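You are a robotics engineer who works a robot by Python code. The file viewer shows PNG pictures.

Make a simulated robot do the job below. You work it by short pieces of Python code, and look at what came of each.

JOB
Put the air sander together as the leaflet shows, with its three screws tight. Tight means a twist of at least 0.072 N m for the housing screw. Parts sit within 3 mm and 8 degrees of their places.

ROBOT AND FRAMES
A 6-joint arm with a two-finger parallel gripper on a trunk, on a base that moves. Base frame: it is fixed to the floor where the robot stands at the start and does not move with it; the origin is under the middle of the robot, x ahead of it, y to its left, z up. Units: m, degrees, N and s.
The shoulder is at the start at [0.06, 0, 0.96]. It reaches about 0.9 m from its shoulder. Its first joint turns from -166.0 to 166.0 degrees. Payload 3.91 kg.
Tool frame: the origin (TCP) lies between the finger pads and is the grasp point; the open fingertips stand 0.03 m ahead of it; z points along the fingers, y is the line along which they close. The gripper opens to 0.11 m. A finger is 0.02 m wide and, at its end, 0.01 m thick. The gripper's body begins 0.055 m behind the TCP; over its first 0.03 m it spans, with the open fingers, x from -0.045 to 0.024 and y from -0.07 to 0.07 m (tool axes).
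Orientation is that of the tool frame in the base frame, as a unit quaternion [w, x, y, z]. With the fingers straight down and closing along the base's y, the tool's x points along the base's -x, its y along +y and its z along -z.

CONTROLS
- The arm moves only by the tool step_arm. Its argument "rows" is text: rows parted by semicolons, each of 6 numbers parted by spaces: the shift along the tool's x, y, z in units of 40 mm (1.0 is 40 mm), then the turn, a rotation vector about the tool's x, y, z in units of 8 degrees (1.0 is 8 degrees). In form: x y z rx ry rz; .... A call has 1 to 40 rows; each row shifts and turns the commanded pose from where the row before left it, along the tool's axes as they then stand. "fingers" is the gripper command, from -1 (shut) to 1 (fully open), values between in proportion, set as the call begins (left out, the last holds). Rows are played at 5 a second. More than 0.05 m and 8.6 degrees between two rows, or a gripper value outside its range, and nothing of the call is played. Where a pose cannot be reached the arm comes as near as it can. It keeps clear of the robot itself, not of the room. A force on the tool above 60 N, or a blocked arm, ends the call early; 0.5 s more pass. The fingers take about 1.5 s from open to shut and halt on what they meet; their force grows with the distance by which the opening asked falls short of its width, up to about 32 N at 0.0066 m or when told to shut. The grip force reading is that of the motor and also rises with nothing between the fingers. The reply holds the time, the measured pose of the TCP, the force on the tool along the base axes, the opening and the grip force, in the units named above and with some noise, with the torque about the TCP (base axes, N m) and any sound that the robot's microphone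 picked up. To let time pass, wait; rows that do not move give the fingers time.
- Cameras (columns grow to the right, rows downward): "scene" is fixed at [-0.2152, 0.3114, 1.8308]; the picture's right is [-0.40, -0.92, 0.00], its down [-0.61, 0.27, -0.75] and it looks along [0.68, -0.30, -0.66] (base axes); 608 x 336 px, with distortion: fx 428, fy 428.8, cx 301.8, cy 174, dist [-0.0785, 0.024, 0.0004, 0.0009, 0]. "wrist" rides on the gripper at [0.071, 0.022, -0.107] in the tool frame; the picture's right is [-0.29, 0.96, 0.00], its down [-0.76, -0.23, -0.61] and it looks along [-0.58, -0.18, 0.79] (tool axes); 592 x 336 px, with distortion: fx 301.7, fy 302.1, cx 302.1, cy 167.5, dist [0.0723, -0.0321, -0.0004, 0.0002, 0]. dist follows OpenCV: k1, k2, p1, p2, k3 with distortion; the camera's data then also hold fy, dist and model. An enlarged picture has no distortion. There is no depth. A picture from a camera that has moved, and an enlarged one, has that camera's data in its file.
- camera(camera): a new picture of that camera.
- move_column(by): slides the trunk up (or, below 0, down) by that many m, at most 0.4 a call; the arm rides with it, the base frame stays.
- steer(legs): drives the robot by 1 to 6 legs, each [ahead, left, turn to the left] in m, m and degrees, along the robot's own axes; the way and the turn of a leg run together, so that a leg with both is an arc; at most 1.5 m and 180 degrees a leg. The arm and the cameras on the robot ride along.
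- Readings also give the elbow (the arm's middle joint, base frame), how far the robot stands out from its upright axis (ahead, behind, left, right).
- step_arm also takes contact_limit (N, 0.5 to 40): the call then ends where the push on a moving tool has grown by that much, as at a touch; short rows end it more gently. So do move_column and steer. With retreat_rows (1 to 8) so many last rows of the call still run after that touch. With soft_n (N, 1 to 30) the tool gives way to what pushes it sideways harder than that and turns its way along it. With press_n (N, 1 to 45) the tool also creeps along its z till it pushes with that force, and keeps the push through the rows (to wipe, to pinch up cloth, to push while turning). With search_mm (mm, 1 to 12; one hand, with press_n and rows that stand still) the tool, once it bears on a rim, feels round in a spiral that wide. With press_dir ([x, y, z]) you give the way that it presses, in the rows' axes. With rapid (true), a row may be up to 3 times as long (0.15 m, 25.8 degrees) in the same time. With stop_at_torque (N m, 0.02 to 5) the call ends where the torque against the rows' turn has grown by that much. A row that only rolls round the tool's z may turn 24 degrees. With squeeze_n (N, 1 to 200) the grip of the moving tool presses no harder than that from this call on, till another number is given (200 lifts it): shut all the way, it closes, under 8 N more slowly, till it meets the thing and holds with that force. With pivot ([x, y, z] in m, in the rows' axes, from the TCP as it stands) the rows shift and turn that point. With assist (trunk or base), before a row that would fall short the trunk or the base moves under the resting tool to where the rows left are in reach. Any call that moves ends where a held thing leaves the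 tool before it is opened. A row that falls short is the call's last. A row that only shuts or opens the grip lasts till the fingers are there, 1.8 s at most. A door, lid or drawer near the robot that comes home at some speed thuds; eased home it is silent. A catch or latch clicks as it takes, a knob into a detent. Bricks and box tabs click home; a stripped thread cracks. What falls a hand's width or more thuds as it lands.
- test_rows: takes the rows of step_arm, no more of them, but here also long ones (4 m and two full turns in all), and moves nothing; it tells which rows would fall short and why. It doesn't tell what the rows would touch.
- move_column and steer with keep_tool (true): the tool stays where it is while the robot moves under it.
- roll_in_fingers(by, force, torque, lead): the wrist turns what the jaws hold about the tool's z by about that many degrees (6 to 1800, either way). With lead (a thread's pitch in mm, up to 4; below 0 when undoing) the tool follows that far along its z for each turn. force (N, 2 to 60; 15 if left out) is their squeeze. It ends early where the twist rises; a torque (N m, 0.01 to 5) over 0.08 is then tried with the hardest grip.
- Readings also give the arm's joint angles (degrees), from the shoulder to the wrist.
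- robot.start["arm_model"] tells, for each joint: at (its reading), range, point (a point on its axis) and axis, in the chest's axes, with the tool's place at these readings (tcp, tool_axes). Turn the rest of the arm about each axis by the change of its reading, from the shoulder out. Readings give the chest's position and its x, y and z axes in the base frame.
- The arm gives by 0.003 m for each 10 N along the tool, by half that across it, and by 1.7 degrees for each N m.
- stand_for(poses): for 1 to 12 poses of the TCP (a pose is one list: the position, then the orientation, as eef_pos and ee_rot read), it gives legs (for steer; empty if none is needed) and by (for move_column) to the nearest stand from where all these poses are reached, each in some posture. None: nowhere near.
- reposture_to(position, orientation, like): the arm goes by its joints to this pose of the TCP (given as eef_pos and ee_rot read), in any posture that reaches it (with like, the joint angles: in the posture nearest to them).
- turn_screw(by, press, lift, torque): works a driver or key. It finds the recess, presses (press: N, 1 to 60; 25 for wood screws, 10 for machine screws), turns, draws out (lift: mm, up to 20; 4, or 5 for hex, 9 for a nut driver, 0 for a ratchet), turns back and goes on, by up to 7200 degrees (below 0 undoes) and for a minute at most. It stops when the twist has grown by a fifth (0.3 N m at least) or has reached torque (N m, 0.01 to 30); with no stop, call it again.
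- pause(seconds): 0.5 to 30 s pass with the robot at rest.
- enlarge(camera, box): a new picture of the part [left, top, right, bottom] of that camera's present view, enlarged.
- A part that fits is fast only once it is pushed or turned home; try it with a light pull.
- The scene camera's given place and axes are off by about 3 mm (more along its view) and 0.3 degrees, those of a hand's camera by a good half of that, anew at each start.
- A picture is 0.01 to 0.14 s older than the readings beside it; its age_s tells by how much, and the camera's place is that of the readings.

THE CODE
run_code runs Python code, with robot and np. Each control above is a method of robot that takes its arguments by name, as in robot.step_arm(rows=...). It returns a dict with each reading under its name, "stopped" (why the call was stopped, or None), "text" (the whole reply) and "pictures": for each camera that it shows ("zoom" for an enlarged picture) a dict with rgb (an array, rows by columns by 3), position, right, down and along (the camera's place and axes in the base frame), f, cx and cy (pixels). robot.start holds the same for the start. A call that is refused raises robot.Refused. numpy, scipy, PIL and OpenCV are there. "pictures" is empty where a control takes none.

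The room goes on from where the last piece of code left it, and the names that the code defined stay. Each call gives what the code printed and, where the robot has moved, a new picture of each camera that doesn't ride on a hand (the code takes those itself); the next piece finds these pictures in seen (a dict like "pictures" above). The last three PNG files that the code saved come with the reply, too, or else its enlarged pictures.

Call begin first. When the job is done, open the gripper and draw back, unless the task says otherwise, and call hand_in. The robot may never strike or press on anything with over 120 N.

Request:
begin()

```text
The code runs in /workdir/runs/start0.
clock: 0.0
eef_pos: [0.3702, -0.2785, 1.1249]
ee_rot: [0.0, 0.0, 1.0, 0.0]
wrist_force: [0.2, 0.3, 0.1]
moment: [-0.01, -0.03, -0.02]
grip_width: 0.1098
gripper_force: 0.1
joint angles: [41.9, 17.4, 0.0, 65.1, 0.0, 97.5, -41.9]
elbow: [0.1206, -0.0508, 1.3136]
trunk travel left (down, up): [-0.4, 0.19]
robot x, y, heading: [-0.0026, -0.0016, -0.2]
stands out: [0.425, 0.296, 0.296, 0.349]
chest position: [0.0005, 0.0008, 0.9587]
chest axes: [[1.0, 0.0, -0.0003], [0.0, 1.0, 0.0001], [0.0003, -0.0001, 1.0]]
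at 0 s; pictures: scene
```

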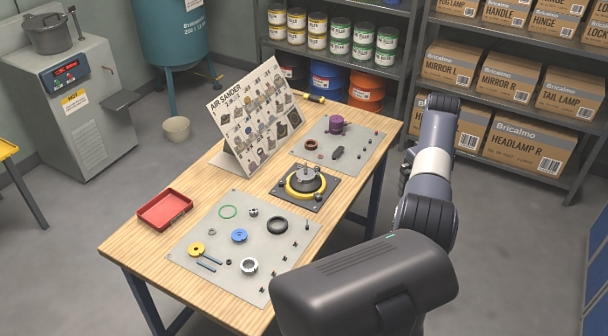

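```python
from PIL import Image
import cv2
print(robot.start.keys())
print(robot.start['arm_model'])
def save(p,name,scale=1):
    im=Image.fromarray(p['rgb'] if isinstance(p,dict) else p)
    if scale!=1: im=im.resize((int(im.width*scale),int(im.height*scale)),Image.LANCZOS)
    im.save(name)
r=robot.enlarge(camera='scene',box=[195,50,315,185]); z=r['pictures']['zoom']; print(z['rgb'].shape,{k:v for k,v in z.items() if k!='rgb'}); save(z,'a.png')
r=robot.enlarge(camera='scene',box=[150,180,330,310]); save(r['pictures']['zoom'],'b.png')
r=robot.camera(camera='wrist'); save(r['pictures']['wrist'],'c.png',2); print(r['text'])
```

```text
dict_keys(['stopped', 'text', 'clock', 'eef_pos', 'ee_rot', 'wrist_force', 'moment', 'grip_width', 'gripper_force', 'joint angles', 'elbow', 'trunk travel left (down, up)', 'robot x, y, heading', 'stands out', 'chest position', 'chest axes', 'pictures', 'arm_model'])
{'at': [41.93, 17.43, 0.0, 65.1, -0.01, 97.47, -41.93], 'range': [[-164.0, 164.0], [-84.0, 118.0], [0.0, 0.0], [2.0, 152.0], [-164.0, 164.0], [-115.0, 115.0], [-172.0, 172.0]], 'point': [[0.0597, 0.0001, -0.1654], [0.0597, 0.0001, 0.0002], [0.084, -0.0218, 0.1044], [0.1194, -0.0536, 0.3565], [0.2016, -0.1274, 0.3407], [0.3701, -0.2788, 0.3705], [0.3702, -0.2788, 0.3005]], 'axis': [[0.0003, -0.0001, -1.0], [0.6682, 0.744, 0.0001], [0.0, 0.0, 0.0], [0.6682, 0.744, 0.0001], [0.7376, -0.6625, 0.1303], [0.6682, 0.744, 0.0001], [0.0003, -0.0002, -1.0]], 'slides': [False, False, False, False, False, False, False], 'tcp': [0.3702, -0.2789, 0.1655], 'tool_axes': [[-1.0, 0.0, -0.0003], [0.0, 1.0, -0.0002], [0.0003, -0.0002, -1.0]]}
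(333, 608, 3) {'position': array([-0.2152,  0.3114,  1.8308]), 'right': array([-0.402 , -0.9157,  0.    ]), 'down': array([-0.6085,  0.2671, -0.7473]), 'along': array([ 0.6842, -0.3004, -0.6645]), 'f': 1044.7, 'cx': 419.7, 'cy': 305.7, 'age_s': 0.09}
taken
at 0 s; pictures: a.png, b.png, c.png
```

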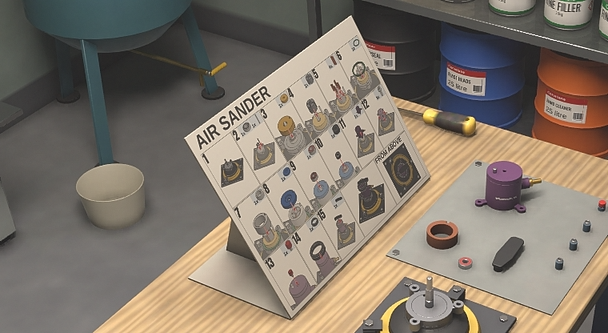

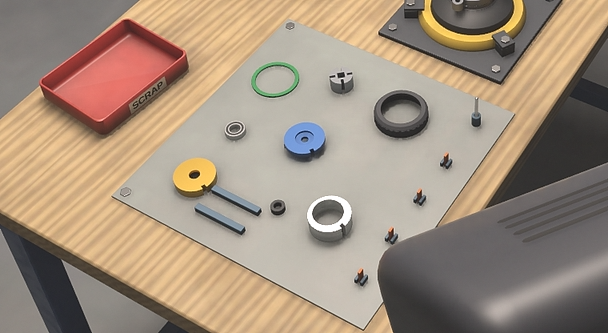

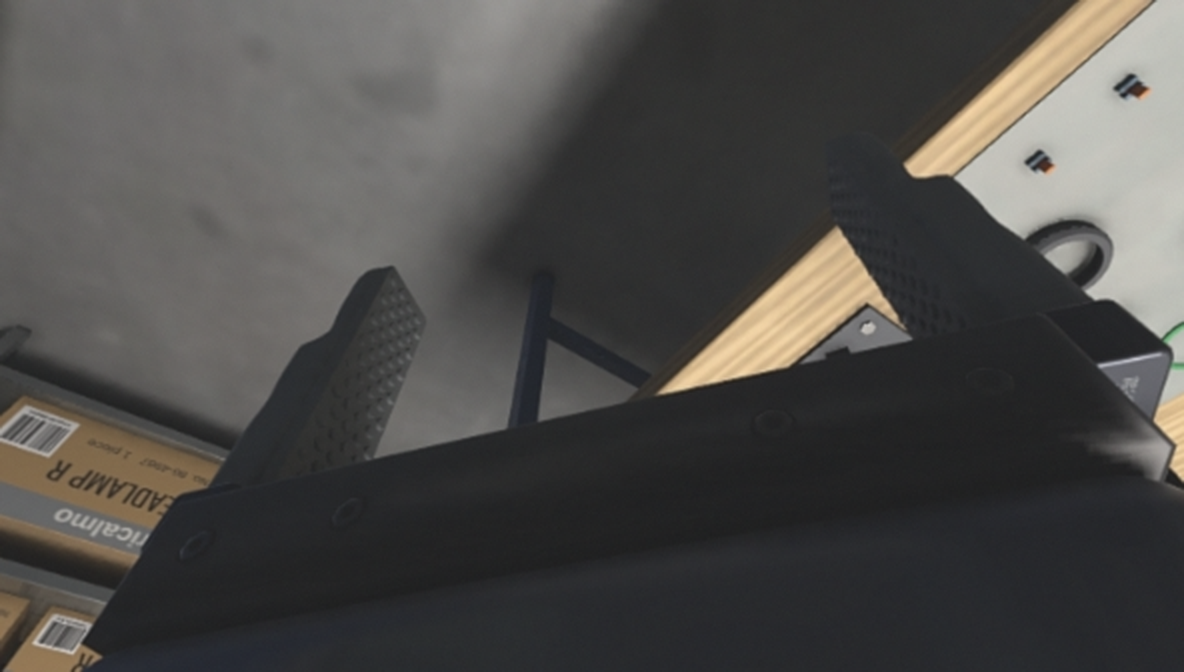

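```python
r=robot.enlarge(camera='scene',box=[204,52,305,108]); z1=r['pictures']['zoom']; save(z1,'a.png',2);print(z1['f'])
r=robot.enlarge(camera='scene',box=[204,90,305,146]); z2=r['pictures']['zoom']; save(z2,'b.png',2)
r=robot.enlarge(camera='scene',box=[210,126,311,182]); z3=r['pictures']['zoom']; save(z3,'c.png',2)
```

```text
2493.1
at 0 s; pictures: a.png, b.png, c.png
```

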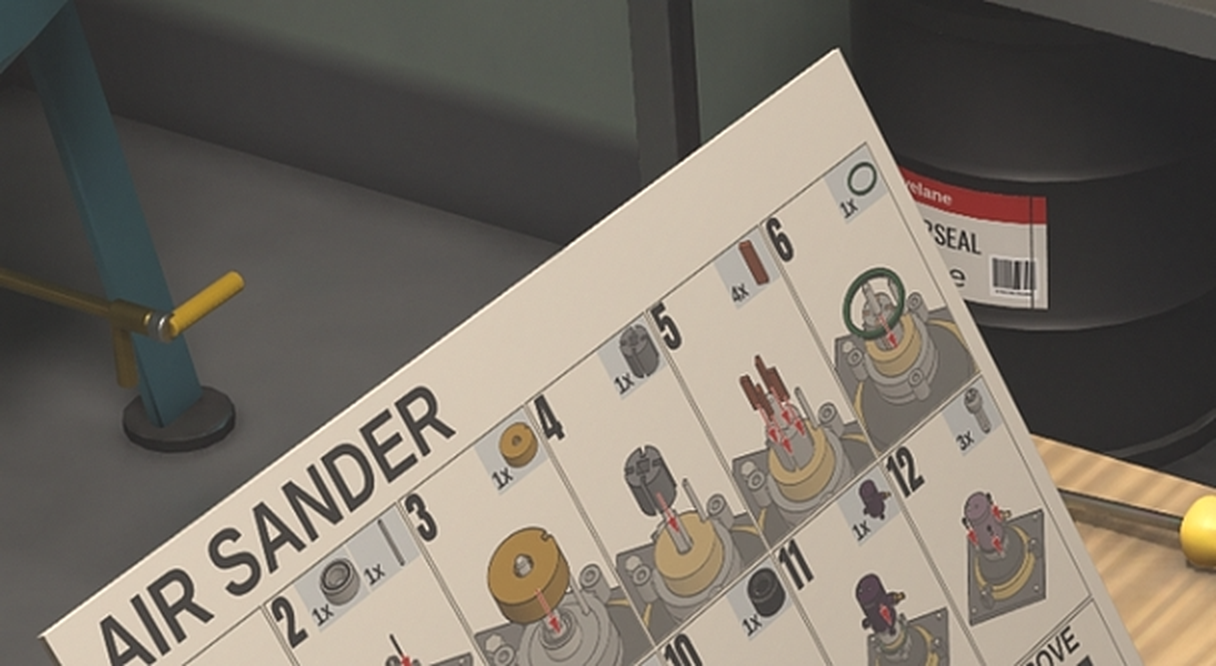

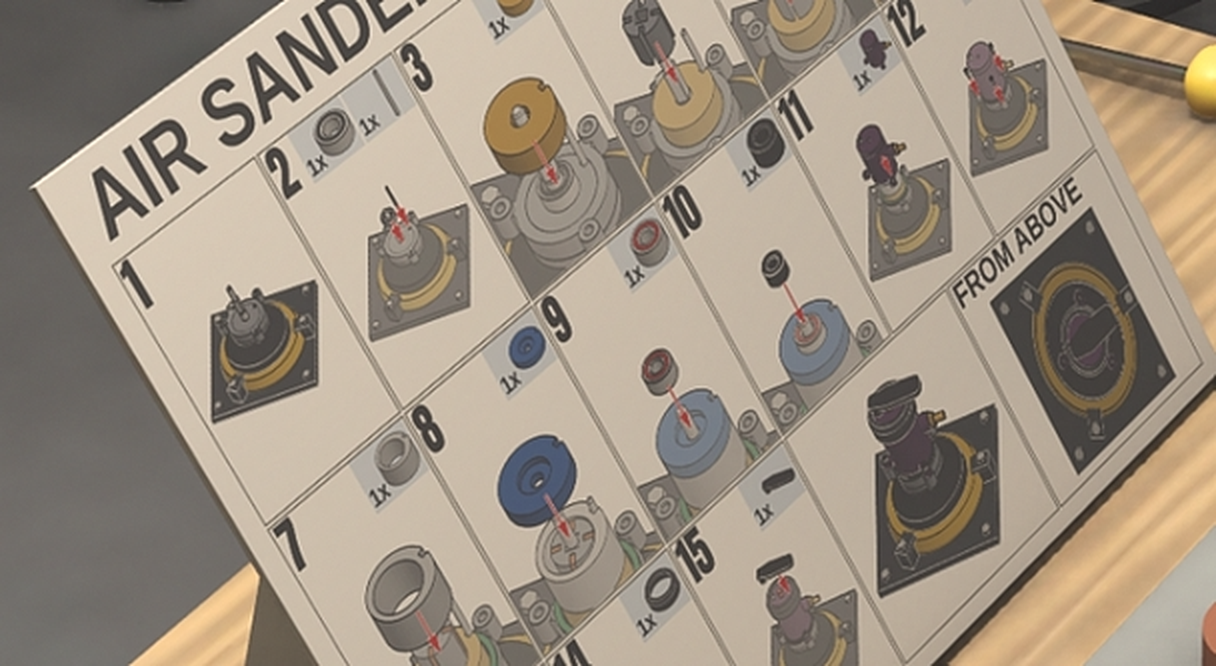

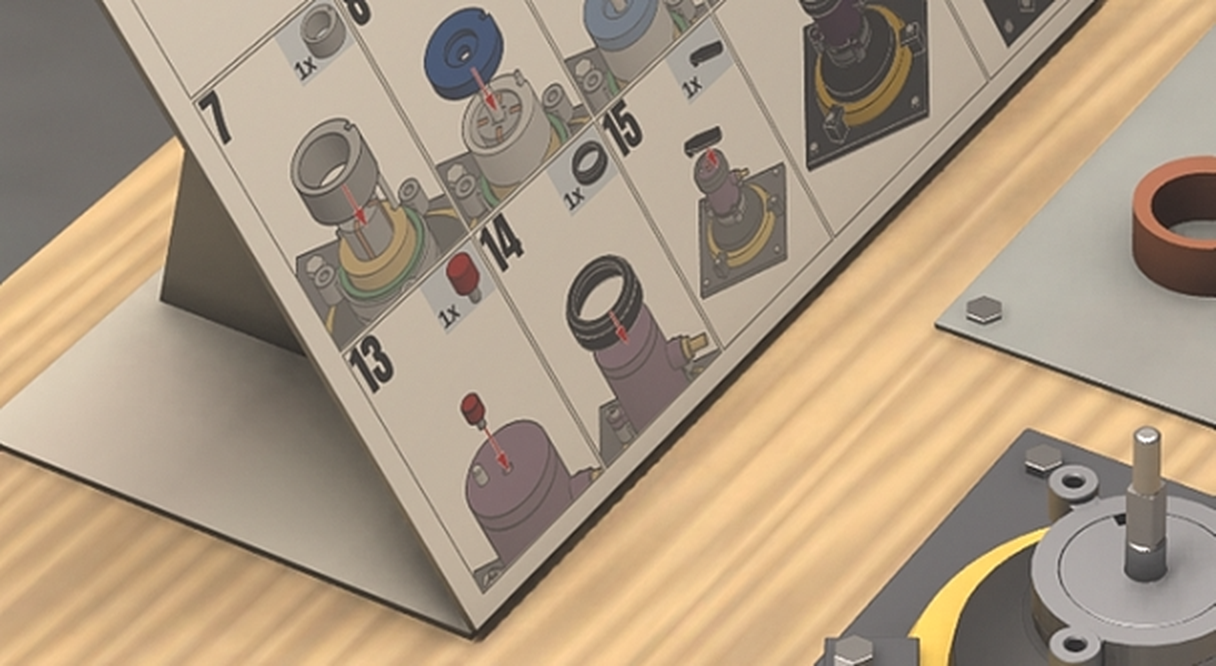

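```python
r=robot.enlarge(camera='scene',box=[255,158,356,214]); z1=r['pictures']['zoom']; save(z1,'a.png',2);print(z1['f'])
r=robot.enlarge(camera='scene',box=[288,110,389,166]); z2=r['pictures']['zoom']; save(z2,'b.png',2)
r=robot.enlarge(camera='scene',box=[280,75,430,158]); z3=r['pictures']['zoom']; save(z3,'c.png',2)
```

```text
2547.8
at 0 s; pictures: a.png, b.png, c.png
```

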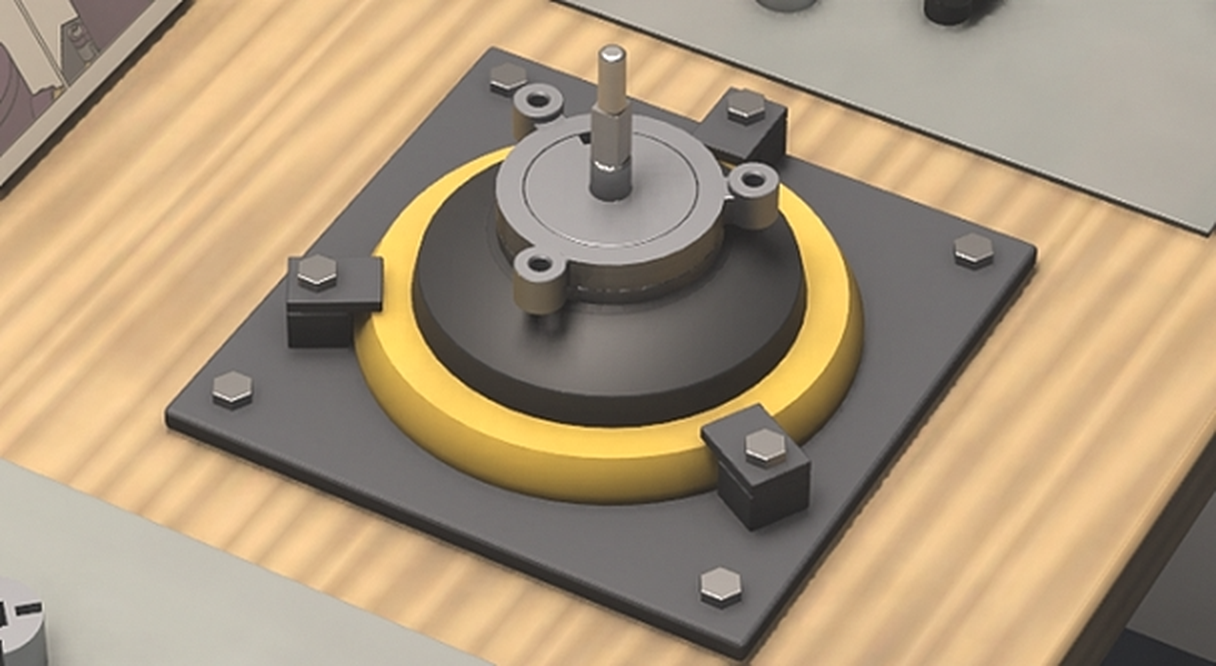

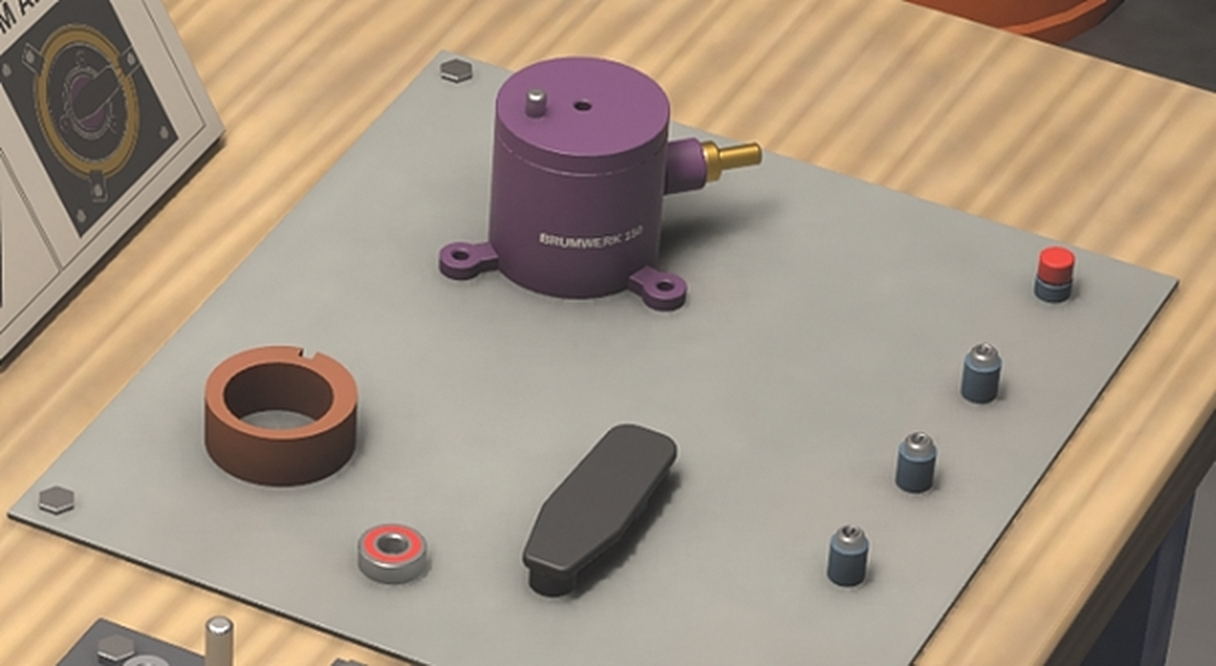

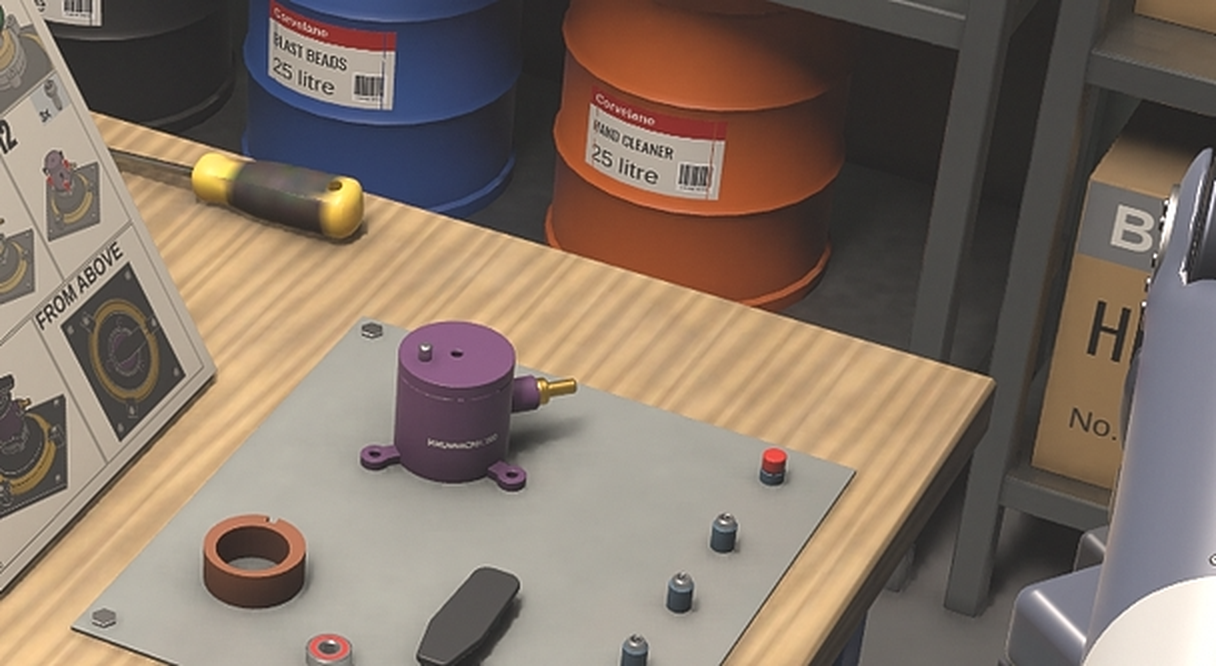

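```python
r=robot.enlarge(camera='scene',box=[215,195,316,251]); z1=r['pictures']['zoom']; save(z1,'a.png',2);print(z1['f'])
r=robot.enlarge(camera='scene',box=[175,225,276,281]); z2=r['pictures']['zoom']; save(z2,'b.png',2)
r=robot.enlarge(camera='scene',box=[225,240,326,296]); z3=r['pictures']['zoom']; save(z3,'c.png',2)
```

```text
2528.1
at 0 s; pictures: a.png, b.png, c.png
```

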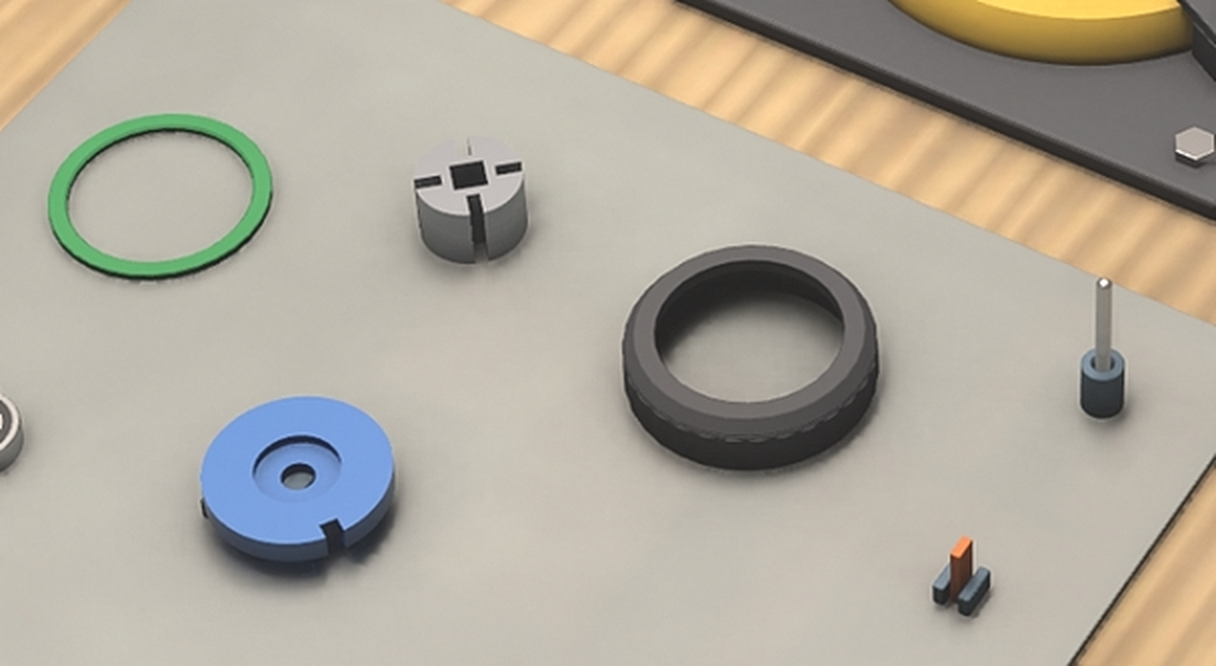

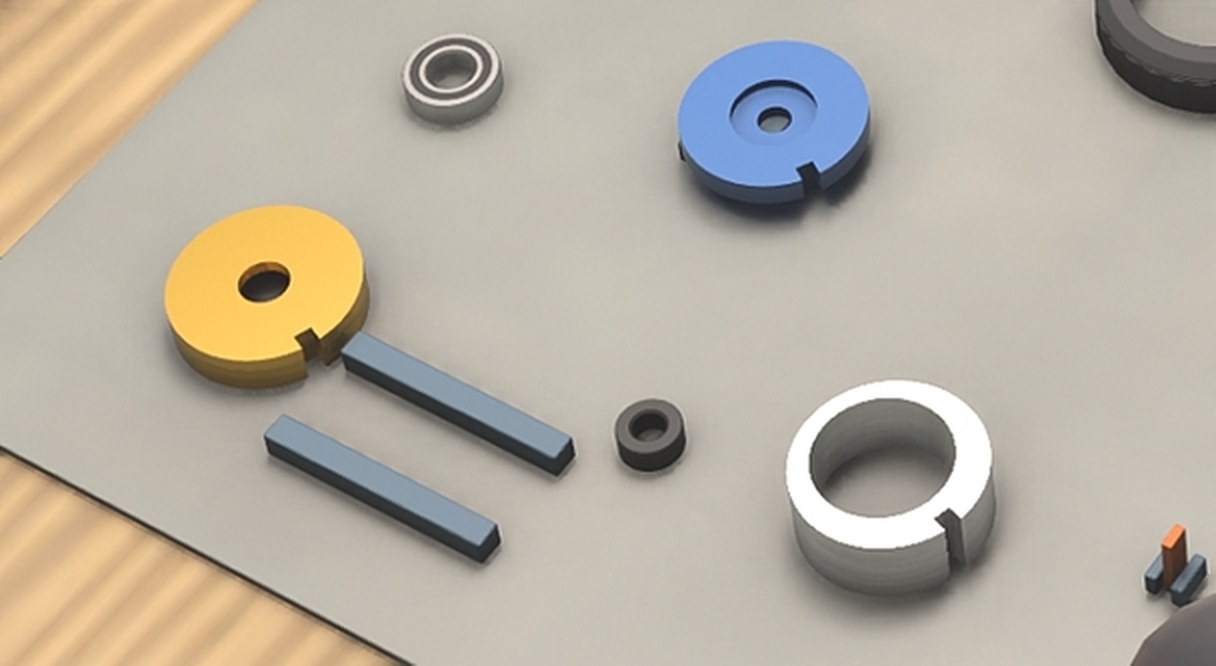

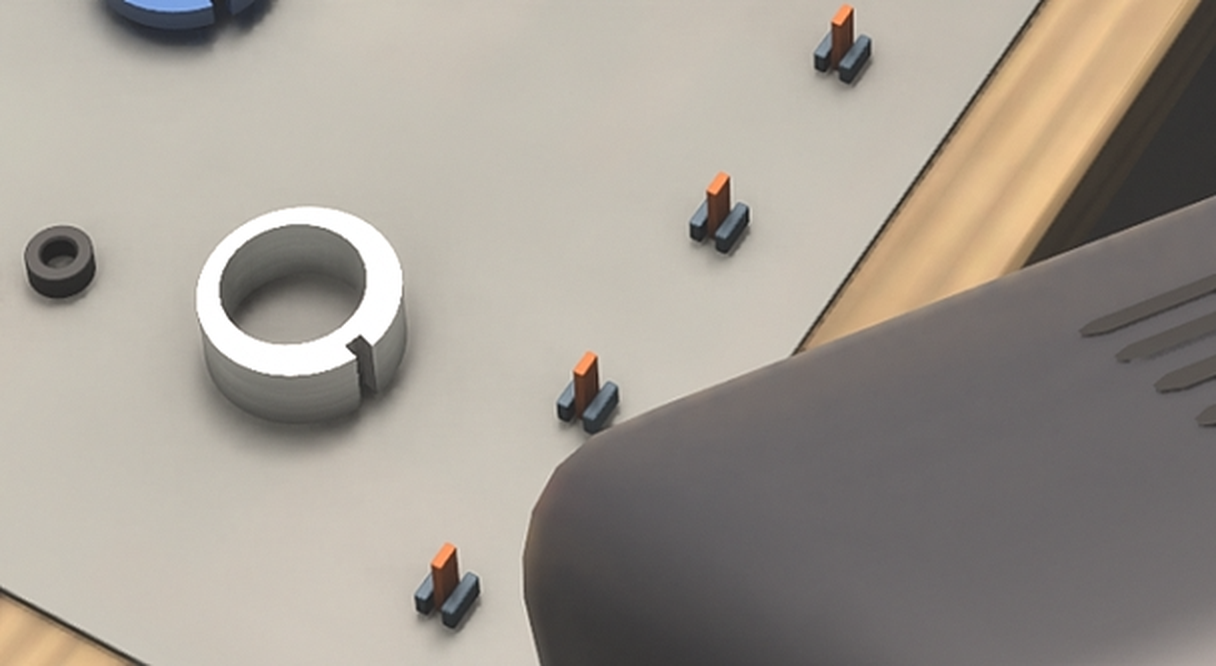

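```python
import time
from scipy.spatial.transform import Rotation as Rot
np.set_printoptions(precision=4,suppress=True,linewidth=160)
r=robot.camera(camera='scene'); S0=r['pictures']['scene']; print({k:v for k,v in S0.items() if k!='rgb'})
r=robot.camera(camera='wrist'); W0=r['pictures']['wrist']; print({k:v for k,v in W0.items() if k!='rgb'}); print(r.keys())
def camR(p):
    M=np.array([p['right'],p['down'],p['along']],float).T
    U,_,Vt=np.linalg.svd(M); return U@Vt
def camK(p):
    return np.array([[p['f'],0,p['cx']],[0,p.get('fy',p['f']),p['cy']],[0,0,1.]]), np.array(p.get('dist',[0,0,0,0,0]),float)
def ray(p,u,v):
    K,d=camK(p)
    x=cv2.undistortPoints(np.array([[[u,v]]],float),K,d)[0,0]
    D=camR(p)@np.array([x[0],x[1],1]); return np.array(p['position'],float),D/np.linalg.norm(D)
def onz(p,u,v,z):
    o,D=ray(p,u,v); return o+D*(z-o[2])/D[2]
def proj(p,P):
    K,d=camK(p); P=np.atleast_2d(np.array(P,float))
    Q=(P-np.array(p['position']))@camR(p)
    return cv2.projectPoints(Q,np.zeros(3),np.zeros(3),K,d)[0][:,0,:]
def tri(obs):
    A=np.zeros((3,3));b=np.zeros(3);rs=[]
    for p,u,v in obs:
        o,D=ray(p,u,v);M=np.eye(3)-np.outer(D,D);A+=M;b+=M@o;rs.append((o,M))
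    P=np.linalg.solve(A,b); return P,[float(np.linalg.norm(M@(P-o))) for o,M in rs]
print(tri([(S0,277,224),(W0,1068/2,250/2)]))
for n,uv in dict(fix=(305,186),c1=(97,249),c2=(403,122),leafL=(250,178),leafR=(307,122),hous=(336,130),yel=(196,250),vane=(262,291),pin=(307,229)).items():
    print(n,onz(S0,*uv,0.78))
```

```text
{'position': array([-0.2152,  0.3114,  1.8308]), 'right': array([-0.402 , -0.9157,  0.    ]), 'down': array([-0.6085,  0.2671, -0.7473]), 'along': array([ 0.6842, -0.3004, -0.6645]), 'f': 428.0, 'cx': 301.8, 'cy': 174.0, 'fy': 428.8, 'dist': array([-0.0785,  0.024 ,  0.0004,  0.0009,  0.    ]), 'model': 'radial', 'age_s': 0.09}
{'position': array([ 0.2993, -0.2567,  1.2316]), 'right': array([ 0.2892,  0.9573, -0.0012]), 'down': array([ 0.7614, -0.2292,  0.6065]), 'along': array([ 0.5803, -0.1763, -0.7951]), 'f': 301.7, 'cx': 302.1, 'cy': 167.5, 'fy': 302.1, 'dist': array([ 0.0723, -0.0321, -0.0004,  0.0002,  0.    ]), 'model': 'radial', 'age_s': 0.093}
dict_keys(['stopped', 'text', 'taken', 'pictures'])
(array([0.6399, 0.019 , 0.8102]), [0.006858487530629728, 0.00685848753062964])
fix [ 0.803  -0.1482  0.78  ]
c1 [0.8017 0.5678 0.78  ]
c2 [ 0.9996 -0.6975  0.78  ]
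leafL [0.9229 0.0189 0.78  ]
leafR [ 1.1642 -0.3185  0.78  ]
hous [ 1.0624 -0.4057  0.78  ]
yel [0.6747 0.279  0.78  ]
vane [0.4551 0.1407 0.78  ]
pin [ 0.6155 -0.0717  0.78  ]
at 0 s; pictures: none, as the robot has not moved
```

```python
ST={}
def upd(r):
    if 'eef_pos' in r:
        ST['r']=r; ST['p']=np.array(r['eef_pos'],float); q=r['ee_rot']; ST['R']=Rot.from_quat([q[1],q[2],q[3],q[0]]).as_matrix()
    return r
upd(robot.start)
def Rdown(yaw):
    # yaw: heading (deg) of tool -x (the way the camera looks); fingers close across it
    return Rot.from_euler('z',yaw,degrees=True).as_matrix()@np.diag([-1.,1,-1])
def yaw_of(R): return np.degrees(np.arctan2(-R[1,0],-R[0,0]))
def tilt_of(R): return np.degrees(np.arctan2(R[:2,2],-R[2,2]))
def quat(R):
    q=Rot.from_matrix(R).as_quat(); return [q[3],q[0],q[1],q[2]]
def mkrows(p0,R0,way,step=0.03,astep=7.5):
    rows=[];p=np.array(p0,float);R=R0.copy()
    for (p1,R1) in way:
        p1=np.array(p1,float); rv=Rot.from_matrix(R.T@R1).as_rotvec()
        n=max(1,int(np.ceil(max(np.linalg.norm(p1-p)/step,np.degrees(np.linalg.norm(rv))/astep)-1e-9)))
        d=(p1-p)/n; dR=Rot.from_rotvec(rv/n).as_matrix()
        for i in range(n):
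            rows.append(np.r_[R.T@d/0.04,np.degrees(rv/n)/8]); R=R@dR
        p=p1
    return rows
def fmt(rows): return '; '.join(' '.join('%.5f'%x for x in r) for r in rows)
def show(r=None):
    r=r or ST['r']
    print('p',ST['p'],'yaw %.2f'%yaw_of(ST['R']),'tilt',tilt_of(ST['R']).round(2),'F',r.get('wrist_force'),'M',r.get('moment'),'w',r.get('grip_width'),'gf',r.get('gripper_force'),'stop',r.get('stopped'))
def go(p=None,R=None,step=0.03,astep=7.5,quiet=False,**kw):
    p=ST['p'] if p is None else np.array(p,float); R=ST['R'] if R is None else R
    rows=mkrows(ST['p'],ST['R'],[(p,R)],step,astep)
    while rows:
        r=upd(robot.step_arm(rows=fmt(rows[:40]),**kw)); rows=rows[40:]
        if r['stopped']: break
    if not quiet: show()
    return r
print(robot.test_rows(rows=fmt(mkrows(ST['p'],ST['R'],[([0.55,-0.1,1.125],Rdown(0))])))['text'])
r=go([0.55,-0.1,1.125],Rdown(0)); print(r['text']); print(r['pictures'].keys())
W1=robot.camera(camera='wrist')['pictures']['wrist']; save(W1,'a.png',2)
```

```text
every row is in reach
p [ 0.5481 -0.1017  1.1263] yaw -0.00 tilt [-0.11  0.  ] F [-0.3, -1.2, -0.1] M [0.01, -0.01, 0.0] w 0.1098 gf 0.1 stop None
clock: 3.0
eef_pos: [0.5481, -0.1017, 1.1263]
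ee_rot: [-0.001, 0.0, 1.0, 0.0]
wrist_force: [-0.3, -1.2, -0.1]
moment: [0.01, -0.01, 0.0]
grip_width: 0.1098
gripper_force: 0.1
joint angles: [11.8, 31.2, 0.0, 46.3, 0.0, 102.6, -11.8]
elbow: [0.219, -0.032, 1.2859]
joints allow a turn about the tool's z of: [180.0, -160.0]
trunk travel left (down, up): [-0.4, 0.19]
robot x, y, heading: [-0.0026, -0.0016, -0.2]
stands out: [0.593, 0.296, 0.296, 0.296]
chest position: [0.0009, 0.0011, 0.9587]
chest axes: [[1.0, 0.0, -0.0008], [0.0, 1.0, -0.0002], [0.0008, 0.0002, 1.0]]
dict_keys([])
at 3 s; pictures: scene, a.png
```

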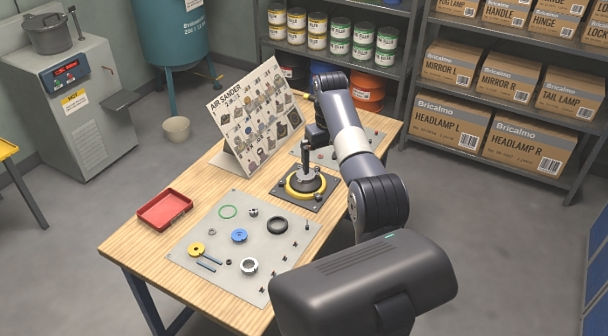

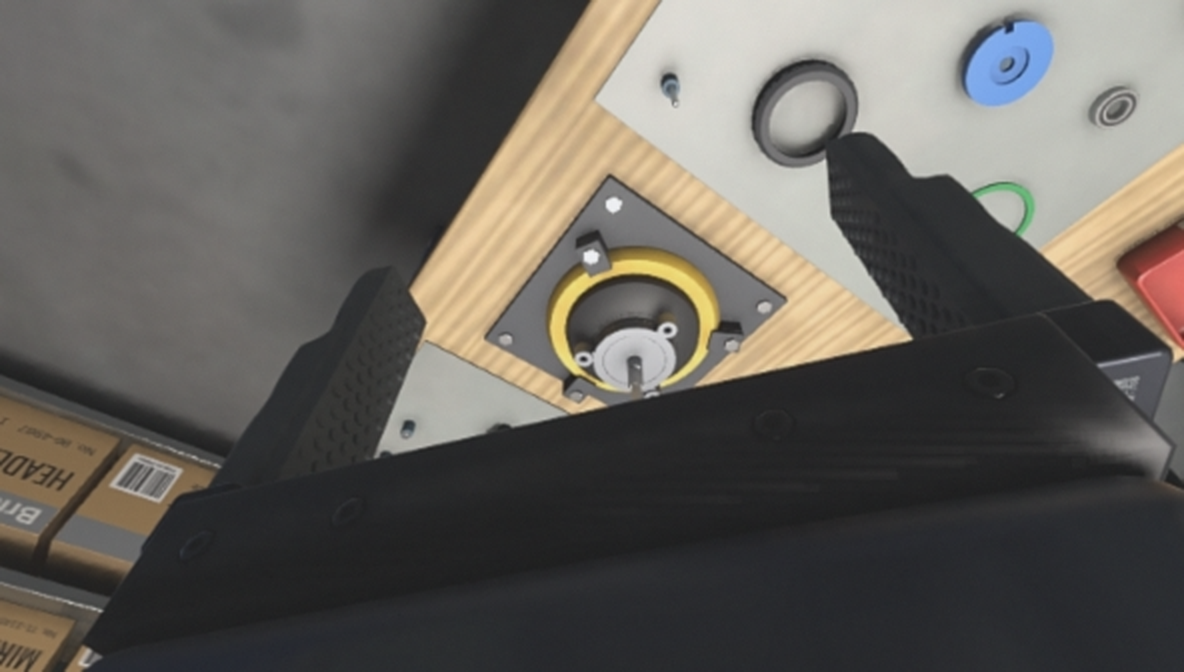

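```python
def zoom(cam,box):
    return robot.enlarge(camera=cam,box=[int(round(b)) for b in box])['pictures']['zoom']
Zf=zoom('scene',[255,158,356,214])
for a,b in [((720,585),(613,205)),((232,388),(765,307)),((973,249),(506,340)),((765,445),(591,257)),((317,270),(732,345)),((540,263),(668,330)),((754,180),(584,358))]:
    print(tri([(Zf,a[0]/2-.25,a[1]/2-.25),(W1,b[0]/2-.25,b[1]/2-.25)]))
r=upd(robot.pause(seconds=1)); show()
```

```text
(array([ 0.6756, -0.1298,  0.7988]), [0.0023872353212789203, 0.002387235321278779])
(array([ 0.806 , -0.0317,  0.7981]), [0.0012395415670800904, 0.0012395415670800314])
(array([ 0.7749, -0.2603,  0.7967]), [0.0023092810456793495, 0.0023092810456793156])
(array([ 0.7039, -0.1564,  0.8179]), [0.0022132803248351225, 0.002213280324835107])
(array([ 0.8248, -0.0665,  0.8161]), [0.0013530849474031892, 0.0013530849474032319])
(array([ 0.7657, -0.1128,  0.8515]), [0.0014280369579436362, 0.0014280369579438758])
(array([ 0.7748, -0.185 ,  0.8502]), [0.0017251416766925953, 0.0017251416766925918])
p [ 0.5484 -0.1017  1.1261] yaw -0.00 tilt [-0.11  0.  ] F [0.0, 0.0, 1.1] M [-0.02, 0.01, -0.02] w 0.1098 gf 0.0 stop None
at 4 s; pictures: scene, 020_zoom.png
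```

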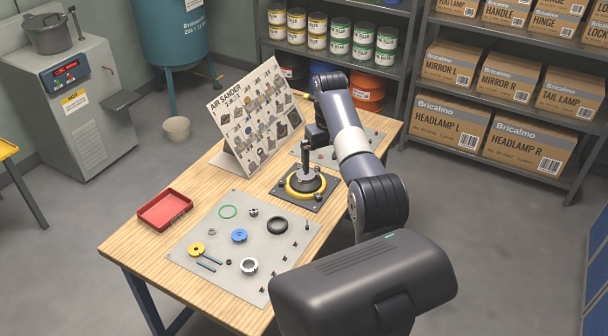

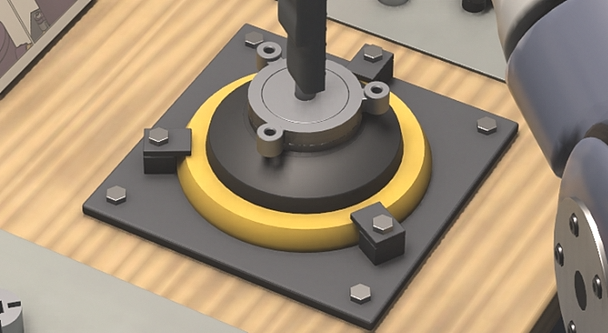

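```python
Fc=np.array([0.79,-0.146]); HD=37.0
av=np.array([np.cos(np.radians(HD)),np.sin(np.radians(HD))]); lv=np.array([-av[1],av[0]])
def al(P): d=np.array(P)[:2]-Fc; return np.array([d@av,d@lv])
for n,uv,z in [('shelfleg',(573,205),0),('shelfleg2',(410,160),0),('cab',(578,262),0),('edge1',(403,122),0.785),('edge2',(335,220),0.785),('c1',(97,249),0.785),('leafL',(250,178),0.785),('leafR',(307,122),0.785)]:
    P=onz(S0,*uv,z); print(n,P,al(P))
print(al([0,0]))
r=upd(robot.steer(legs=[[0,0,37],[0.02,-0.59,0]])); print(r['text'])
```

```text
shelfleg [ 0.7439 -1.9192  0.    ] [-1.1039 -1.3884]
shelfleg2 [ 1.5073 -1.2381  0.    ] [-0.0844 -1.3039]
cab [ 0.4255 -1.5878  0.    ] [-1.1588 -0.9321]
edge1 [ 0.9938 -0.6927  0.785 ] [-0.1662 -0.5593]
edge2 [ 0.61  -0.17   0.785] [-0.1582  0.0892]
c1 [0.7968 0.5666 0.785 ] [0.4343 0.565 ]
leafL [0.9175 0.0203 0.785 ] [0.2019 0.0561]
leafR [ 1.1577 -0.3155  0.785 ] [ 0.1916 -0.3566]
[-0.5431  0.592 ]
clock: 9.2
eef_pos: [0.8724, -0.2151, 1.1252]
ee_rot: [-0.001, -0.315, 0.949, -0.001]
wrist_force: [-0.6, -0.2, -0.5]
moment: [0.02, -0.02, 0.02]
grip_width: 0.1098
gripper_force: 0.1
joint angles: [11.8, 31.2, 0.0, 46.2, 0.0, 102.6, -11.8]
elbow: [0.5664, -0.3574, 1.2864]
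trunk travel left (down, up): [-0.4, 0.19]
robot x, y, heading: [0.3738, -0.4591, 36.5]
stands out: [0.594, 0.296, 0.296, 0.296]
chest position: [0.3731, -0.4612, 0.9603]
chest axes: [[0.8014, 0.5981, -0.0008], [-0.5981, 0.8014, -0.0005], [0.0004, 0.0008, 1.0]]
at 9 s; pictures: scene
```

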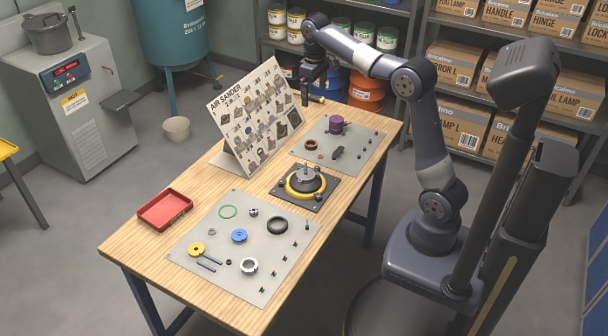

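```python
def PT(a,l,z): return np.r_[Fc+a*av+l*lv,z]
def Rt(yaw=0,pitch=0):
    # yaw relative to the bench; pitch: fingers lean away from the camera side (forward)
    return Rdown(HD+yaw)@Rot.from_euler('y',-pitch,degrees=True).as_matrix()
print(Rt(0,45)[:,2])
tgt=(PT(0.03,-0.13,1.08),Rt(0,45))
print(robot.test_rows(rows=fmt(mkrows(ST['p'],ST['R'],[tgt])))['text'])
go(*tgt)
def wpic():
    return robot.camera(camera='wrist')['pictures']['wrist']
W=wpic(); save(W,'a.png',2)
```

```text
[ 0.5647  0.4255 -0.7071]
every row is in reach
p [ 0.8933 -0.2313  1.0803] yaw 37.01 tilt [38.64 31.  ] F [0.0, 0.2, 0.5] M [0.01, 0.0, 0.01] w 0.1098 gf 0.0 stop None
at 12 s; pictures: scene, a.png
```

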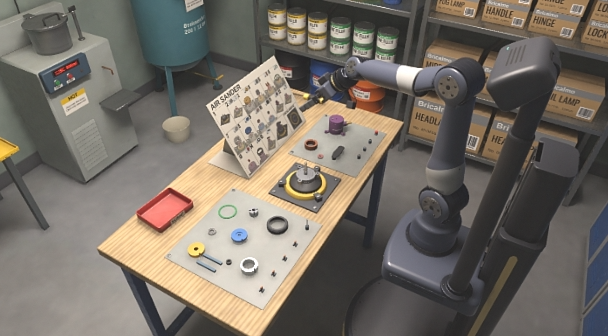

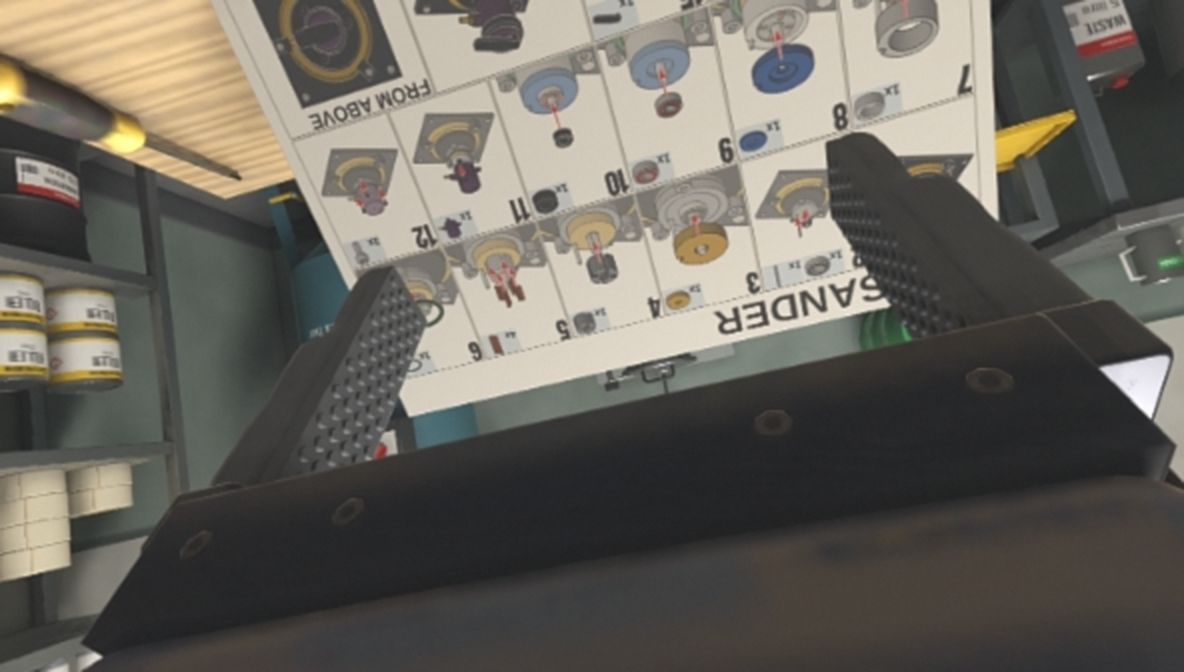

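```python
TR,e=tri([(z1 if False else S0,273.5,56),(W,408/2,416/2)]); print(TR,al(TR),e)
BL=PT(0.197,0.056,0.787); BR=PT(0.197,-0.357,0.787)
upv=np.r_[av*(al(TR)[0]-0.197),TR[2]-0.787]; LH=np.linalg.norm(upv); upv/=LH; rv_=np.r_[-lv,0]; print(LH)
TL=BL+upv*LH
def rect(pic,O,ex,ey,w,h,res):
    nx,ny=int(round(w/res)),int(round(h/res))
    X,Y=np.meshgrid(np.arange(nx)*res,np.arange(ny)*res)
    Pts=O+X.reshape(-1,1)*ex+Y.reshape(-1,1)*ey
    Q=(Pts-np.array(pic['position']))@camR(pic); K,d=camK(pic)
    x=Q[:,0]/Q[:,2];y=Q[:,1]/Q[:,2];r2=x*x+y*y;g=1+d[0]*r2+d[1]*r2*r2
    xd=x*g+2*d[2]*x*y+d[3]*(r2+2*x*x); yd=y*g+d[2]*(r2+2*y*y)+2*d[3]*x*y
    u=(K[0,0]*xd+K[0,2]).reshape(ny,nx).astype(np.float32); v=(K[1,1]*yd+K[1,2]).reshape(ny,nx).astype(np.float32)
    return cv2.remap(pic['rgb'],u,v,cv2.INTER_CUBIC)
def zoom_on(cam,pic,Pts,pad=2):
    uv=proj(pic,Pts); a=uv.min(0)-pad;b=uv.max(0)+pad
    H,Wd=pic['rgb'].shape[:2]
    return zoom(cam,[max(0,a[0]),max(0,a[1]),min(Wd,b[0]),min(H,b[1])])
save(rect(W,TL,rv_,-upv,0.413,LH,0.0004),'a.png')
```

```text
[ 1.2687 -0.2194  1.0618] [ 0.3381 -0.3467] [0.003445665646392244, 0.003445665646392023]
0.30892368377017304
at 12 s; pictures: a.png
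```

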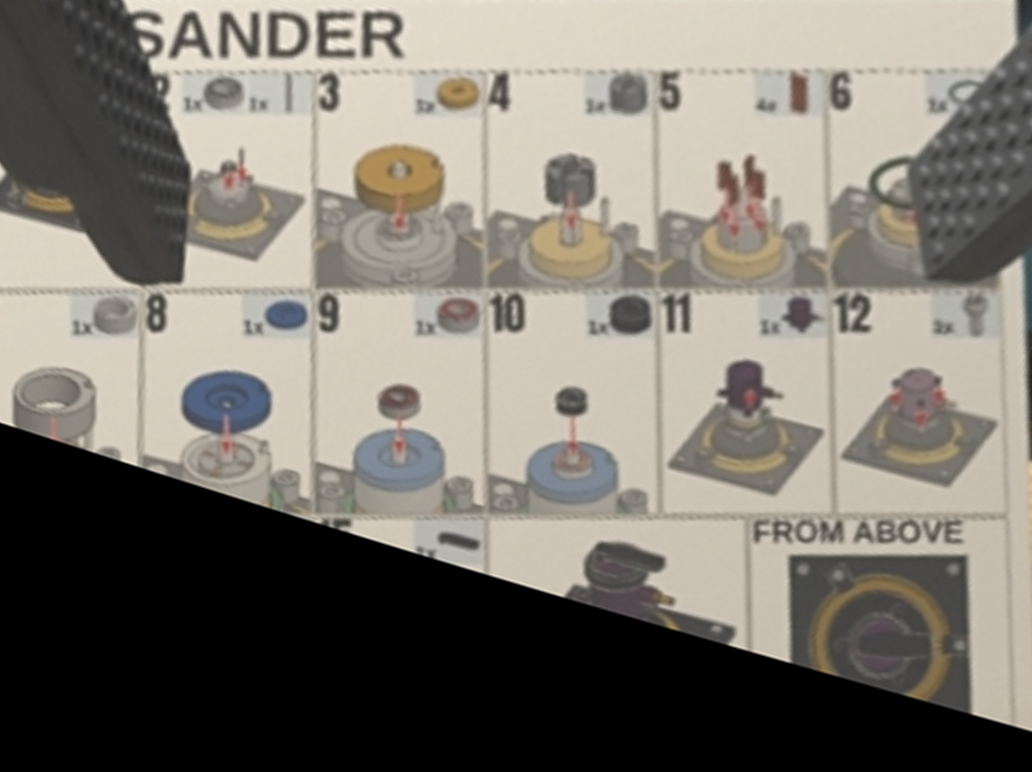

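```python
def cell(x0,y0,w,h,pic,res=0.0001,cam='wrist'):
    O=TL+x0*rv_-y0*upv
    Z=zoom_on(cam,pic,[O,O+w*rv_,O-h*upv,O+w*rv_-h*upv])
    return rect(Z,O,rv_,-upv,w,h,res)
xs=[-0.012+0.0687*i for i in range(7)]; ys=[0.028,0.116,0.206,0.296]
def cells(lst,pic,res=0.00013):
    return np.hstack([cell(xs[c],ys[r_],0.07,0.09,pic,res) for r_,c in lst])
save(cells([(0,2),(0,3),(0,4)],W),'a.png'); save(cells([(1,1),(1,2),(1,3)],W),'b.png'); save(cells([(1,4),(1,5)],W,0.0001),'c.png')
```

```text
at 12 s; pictures: a.png, b.png, c.png
```

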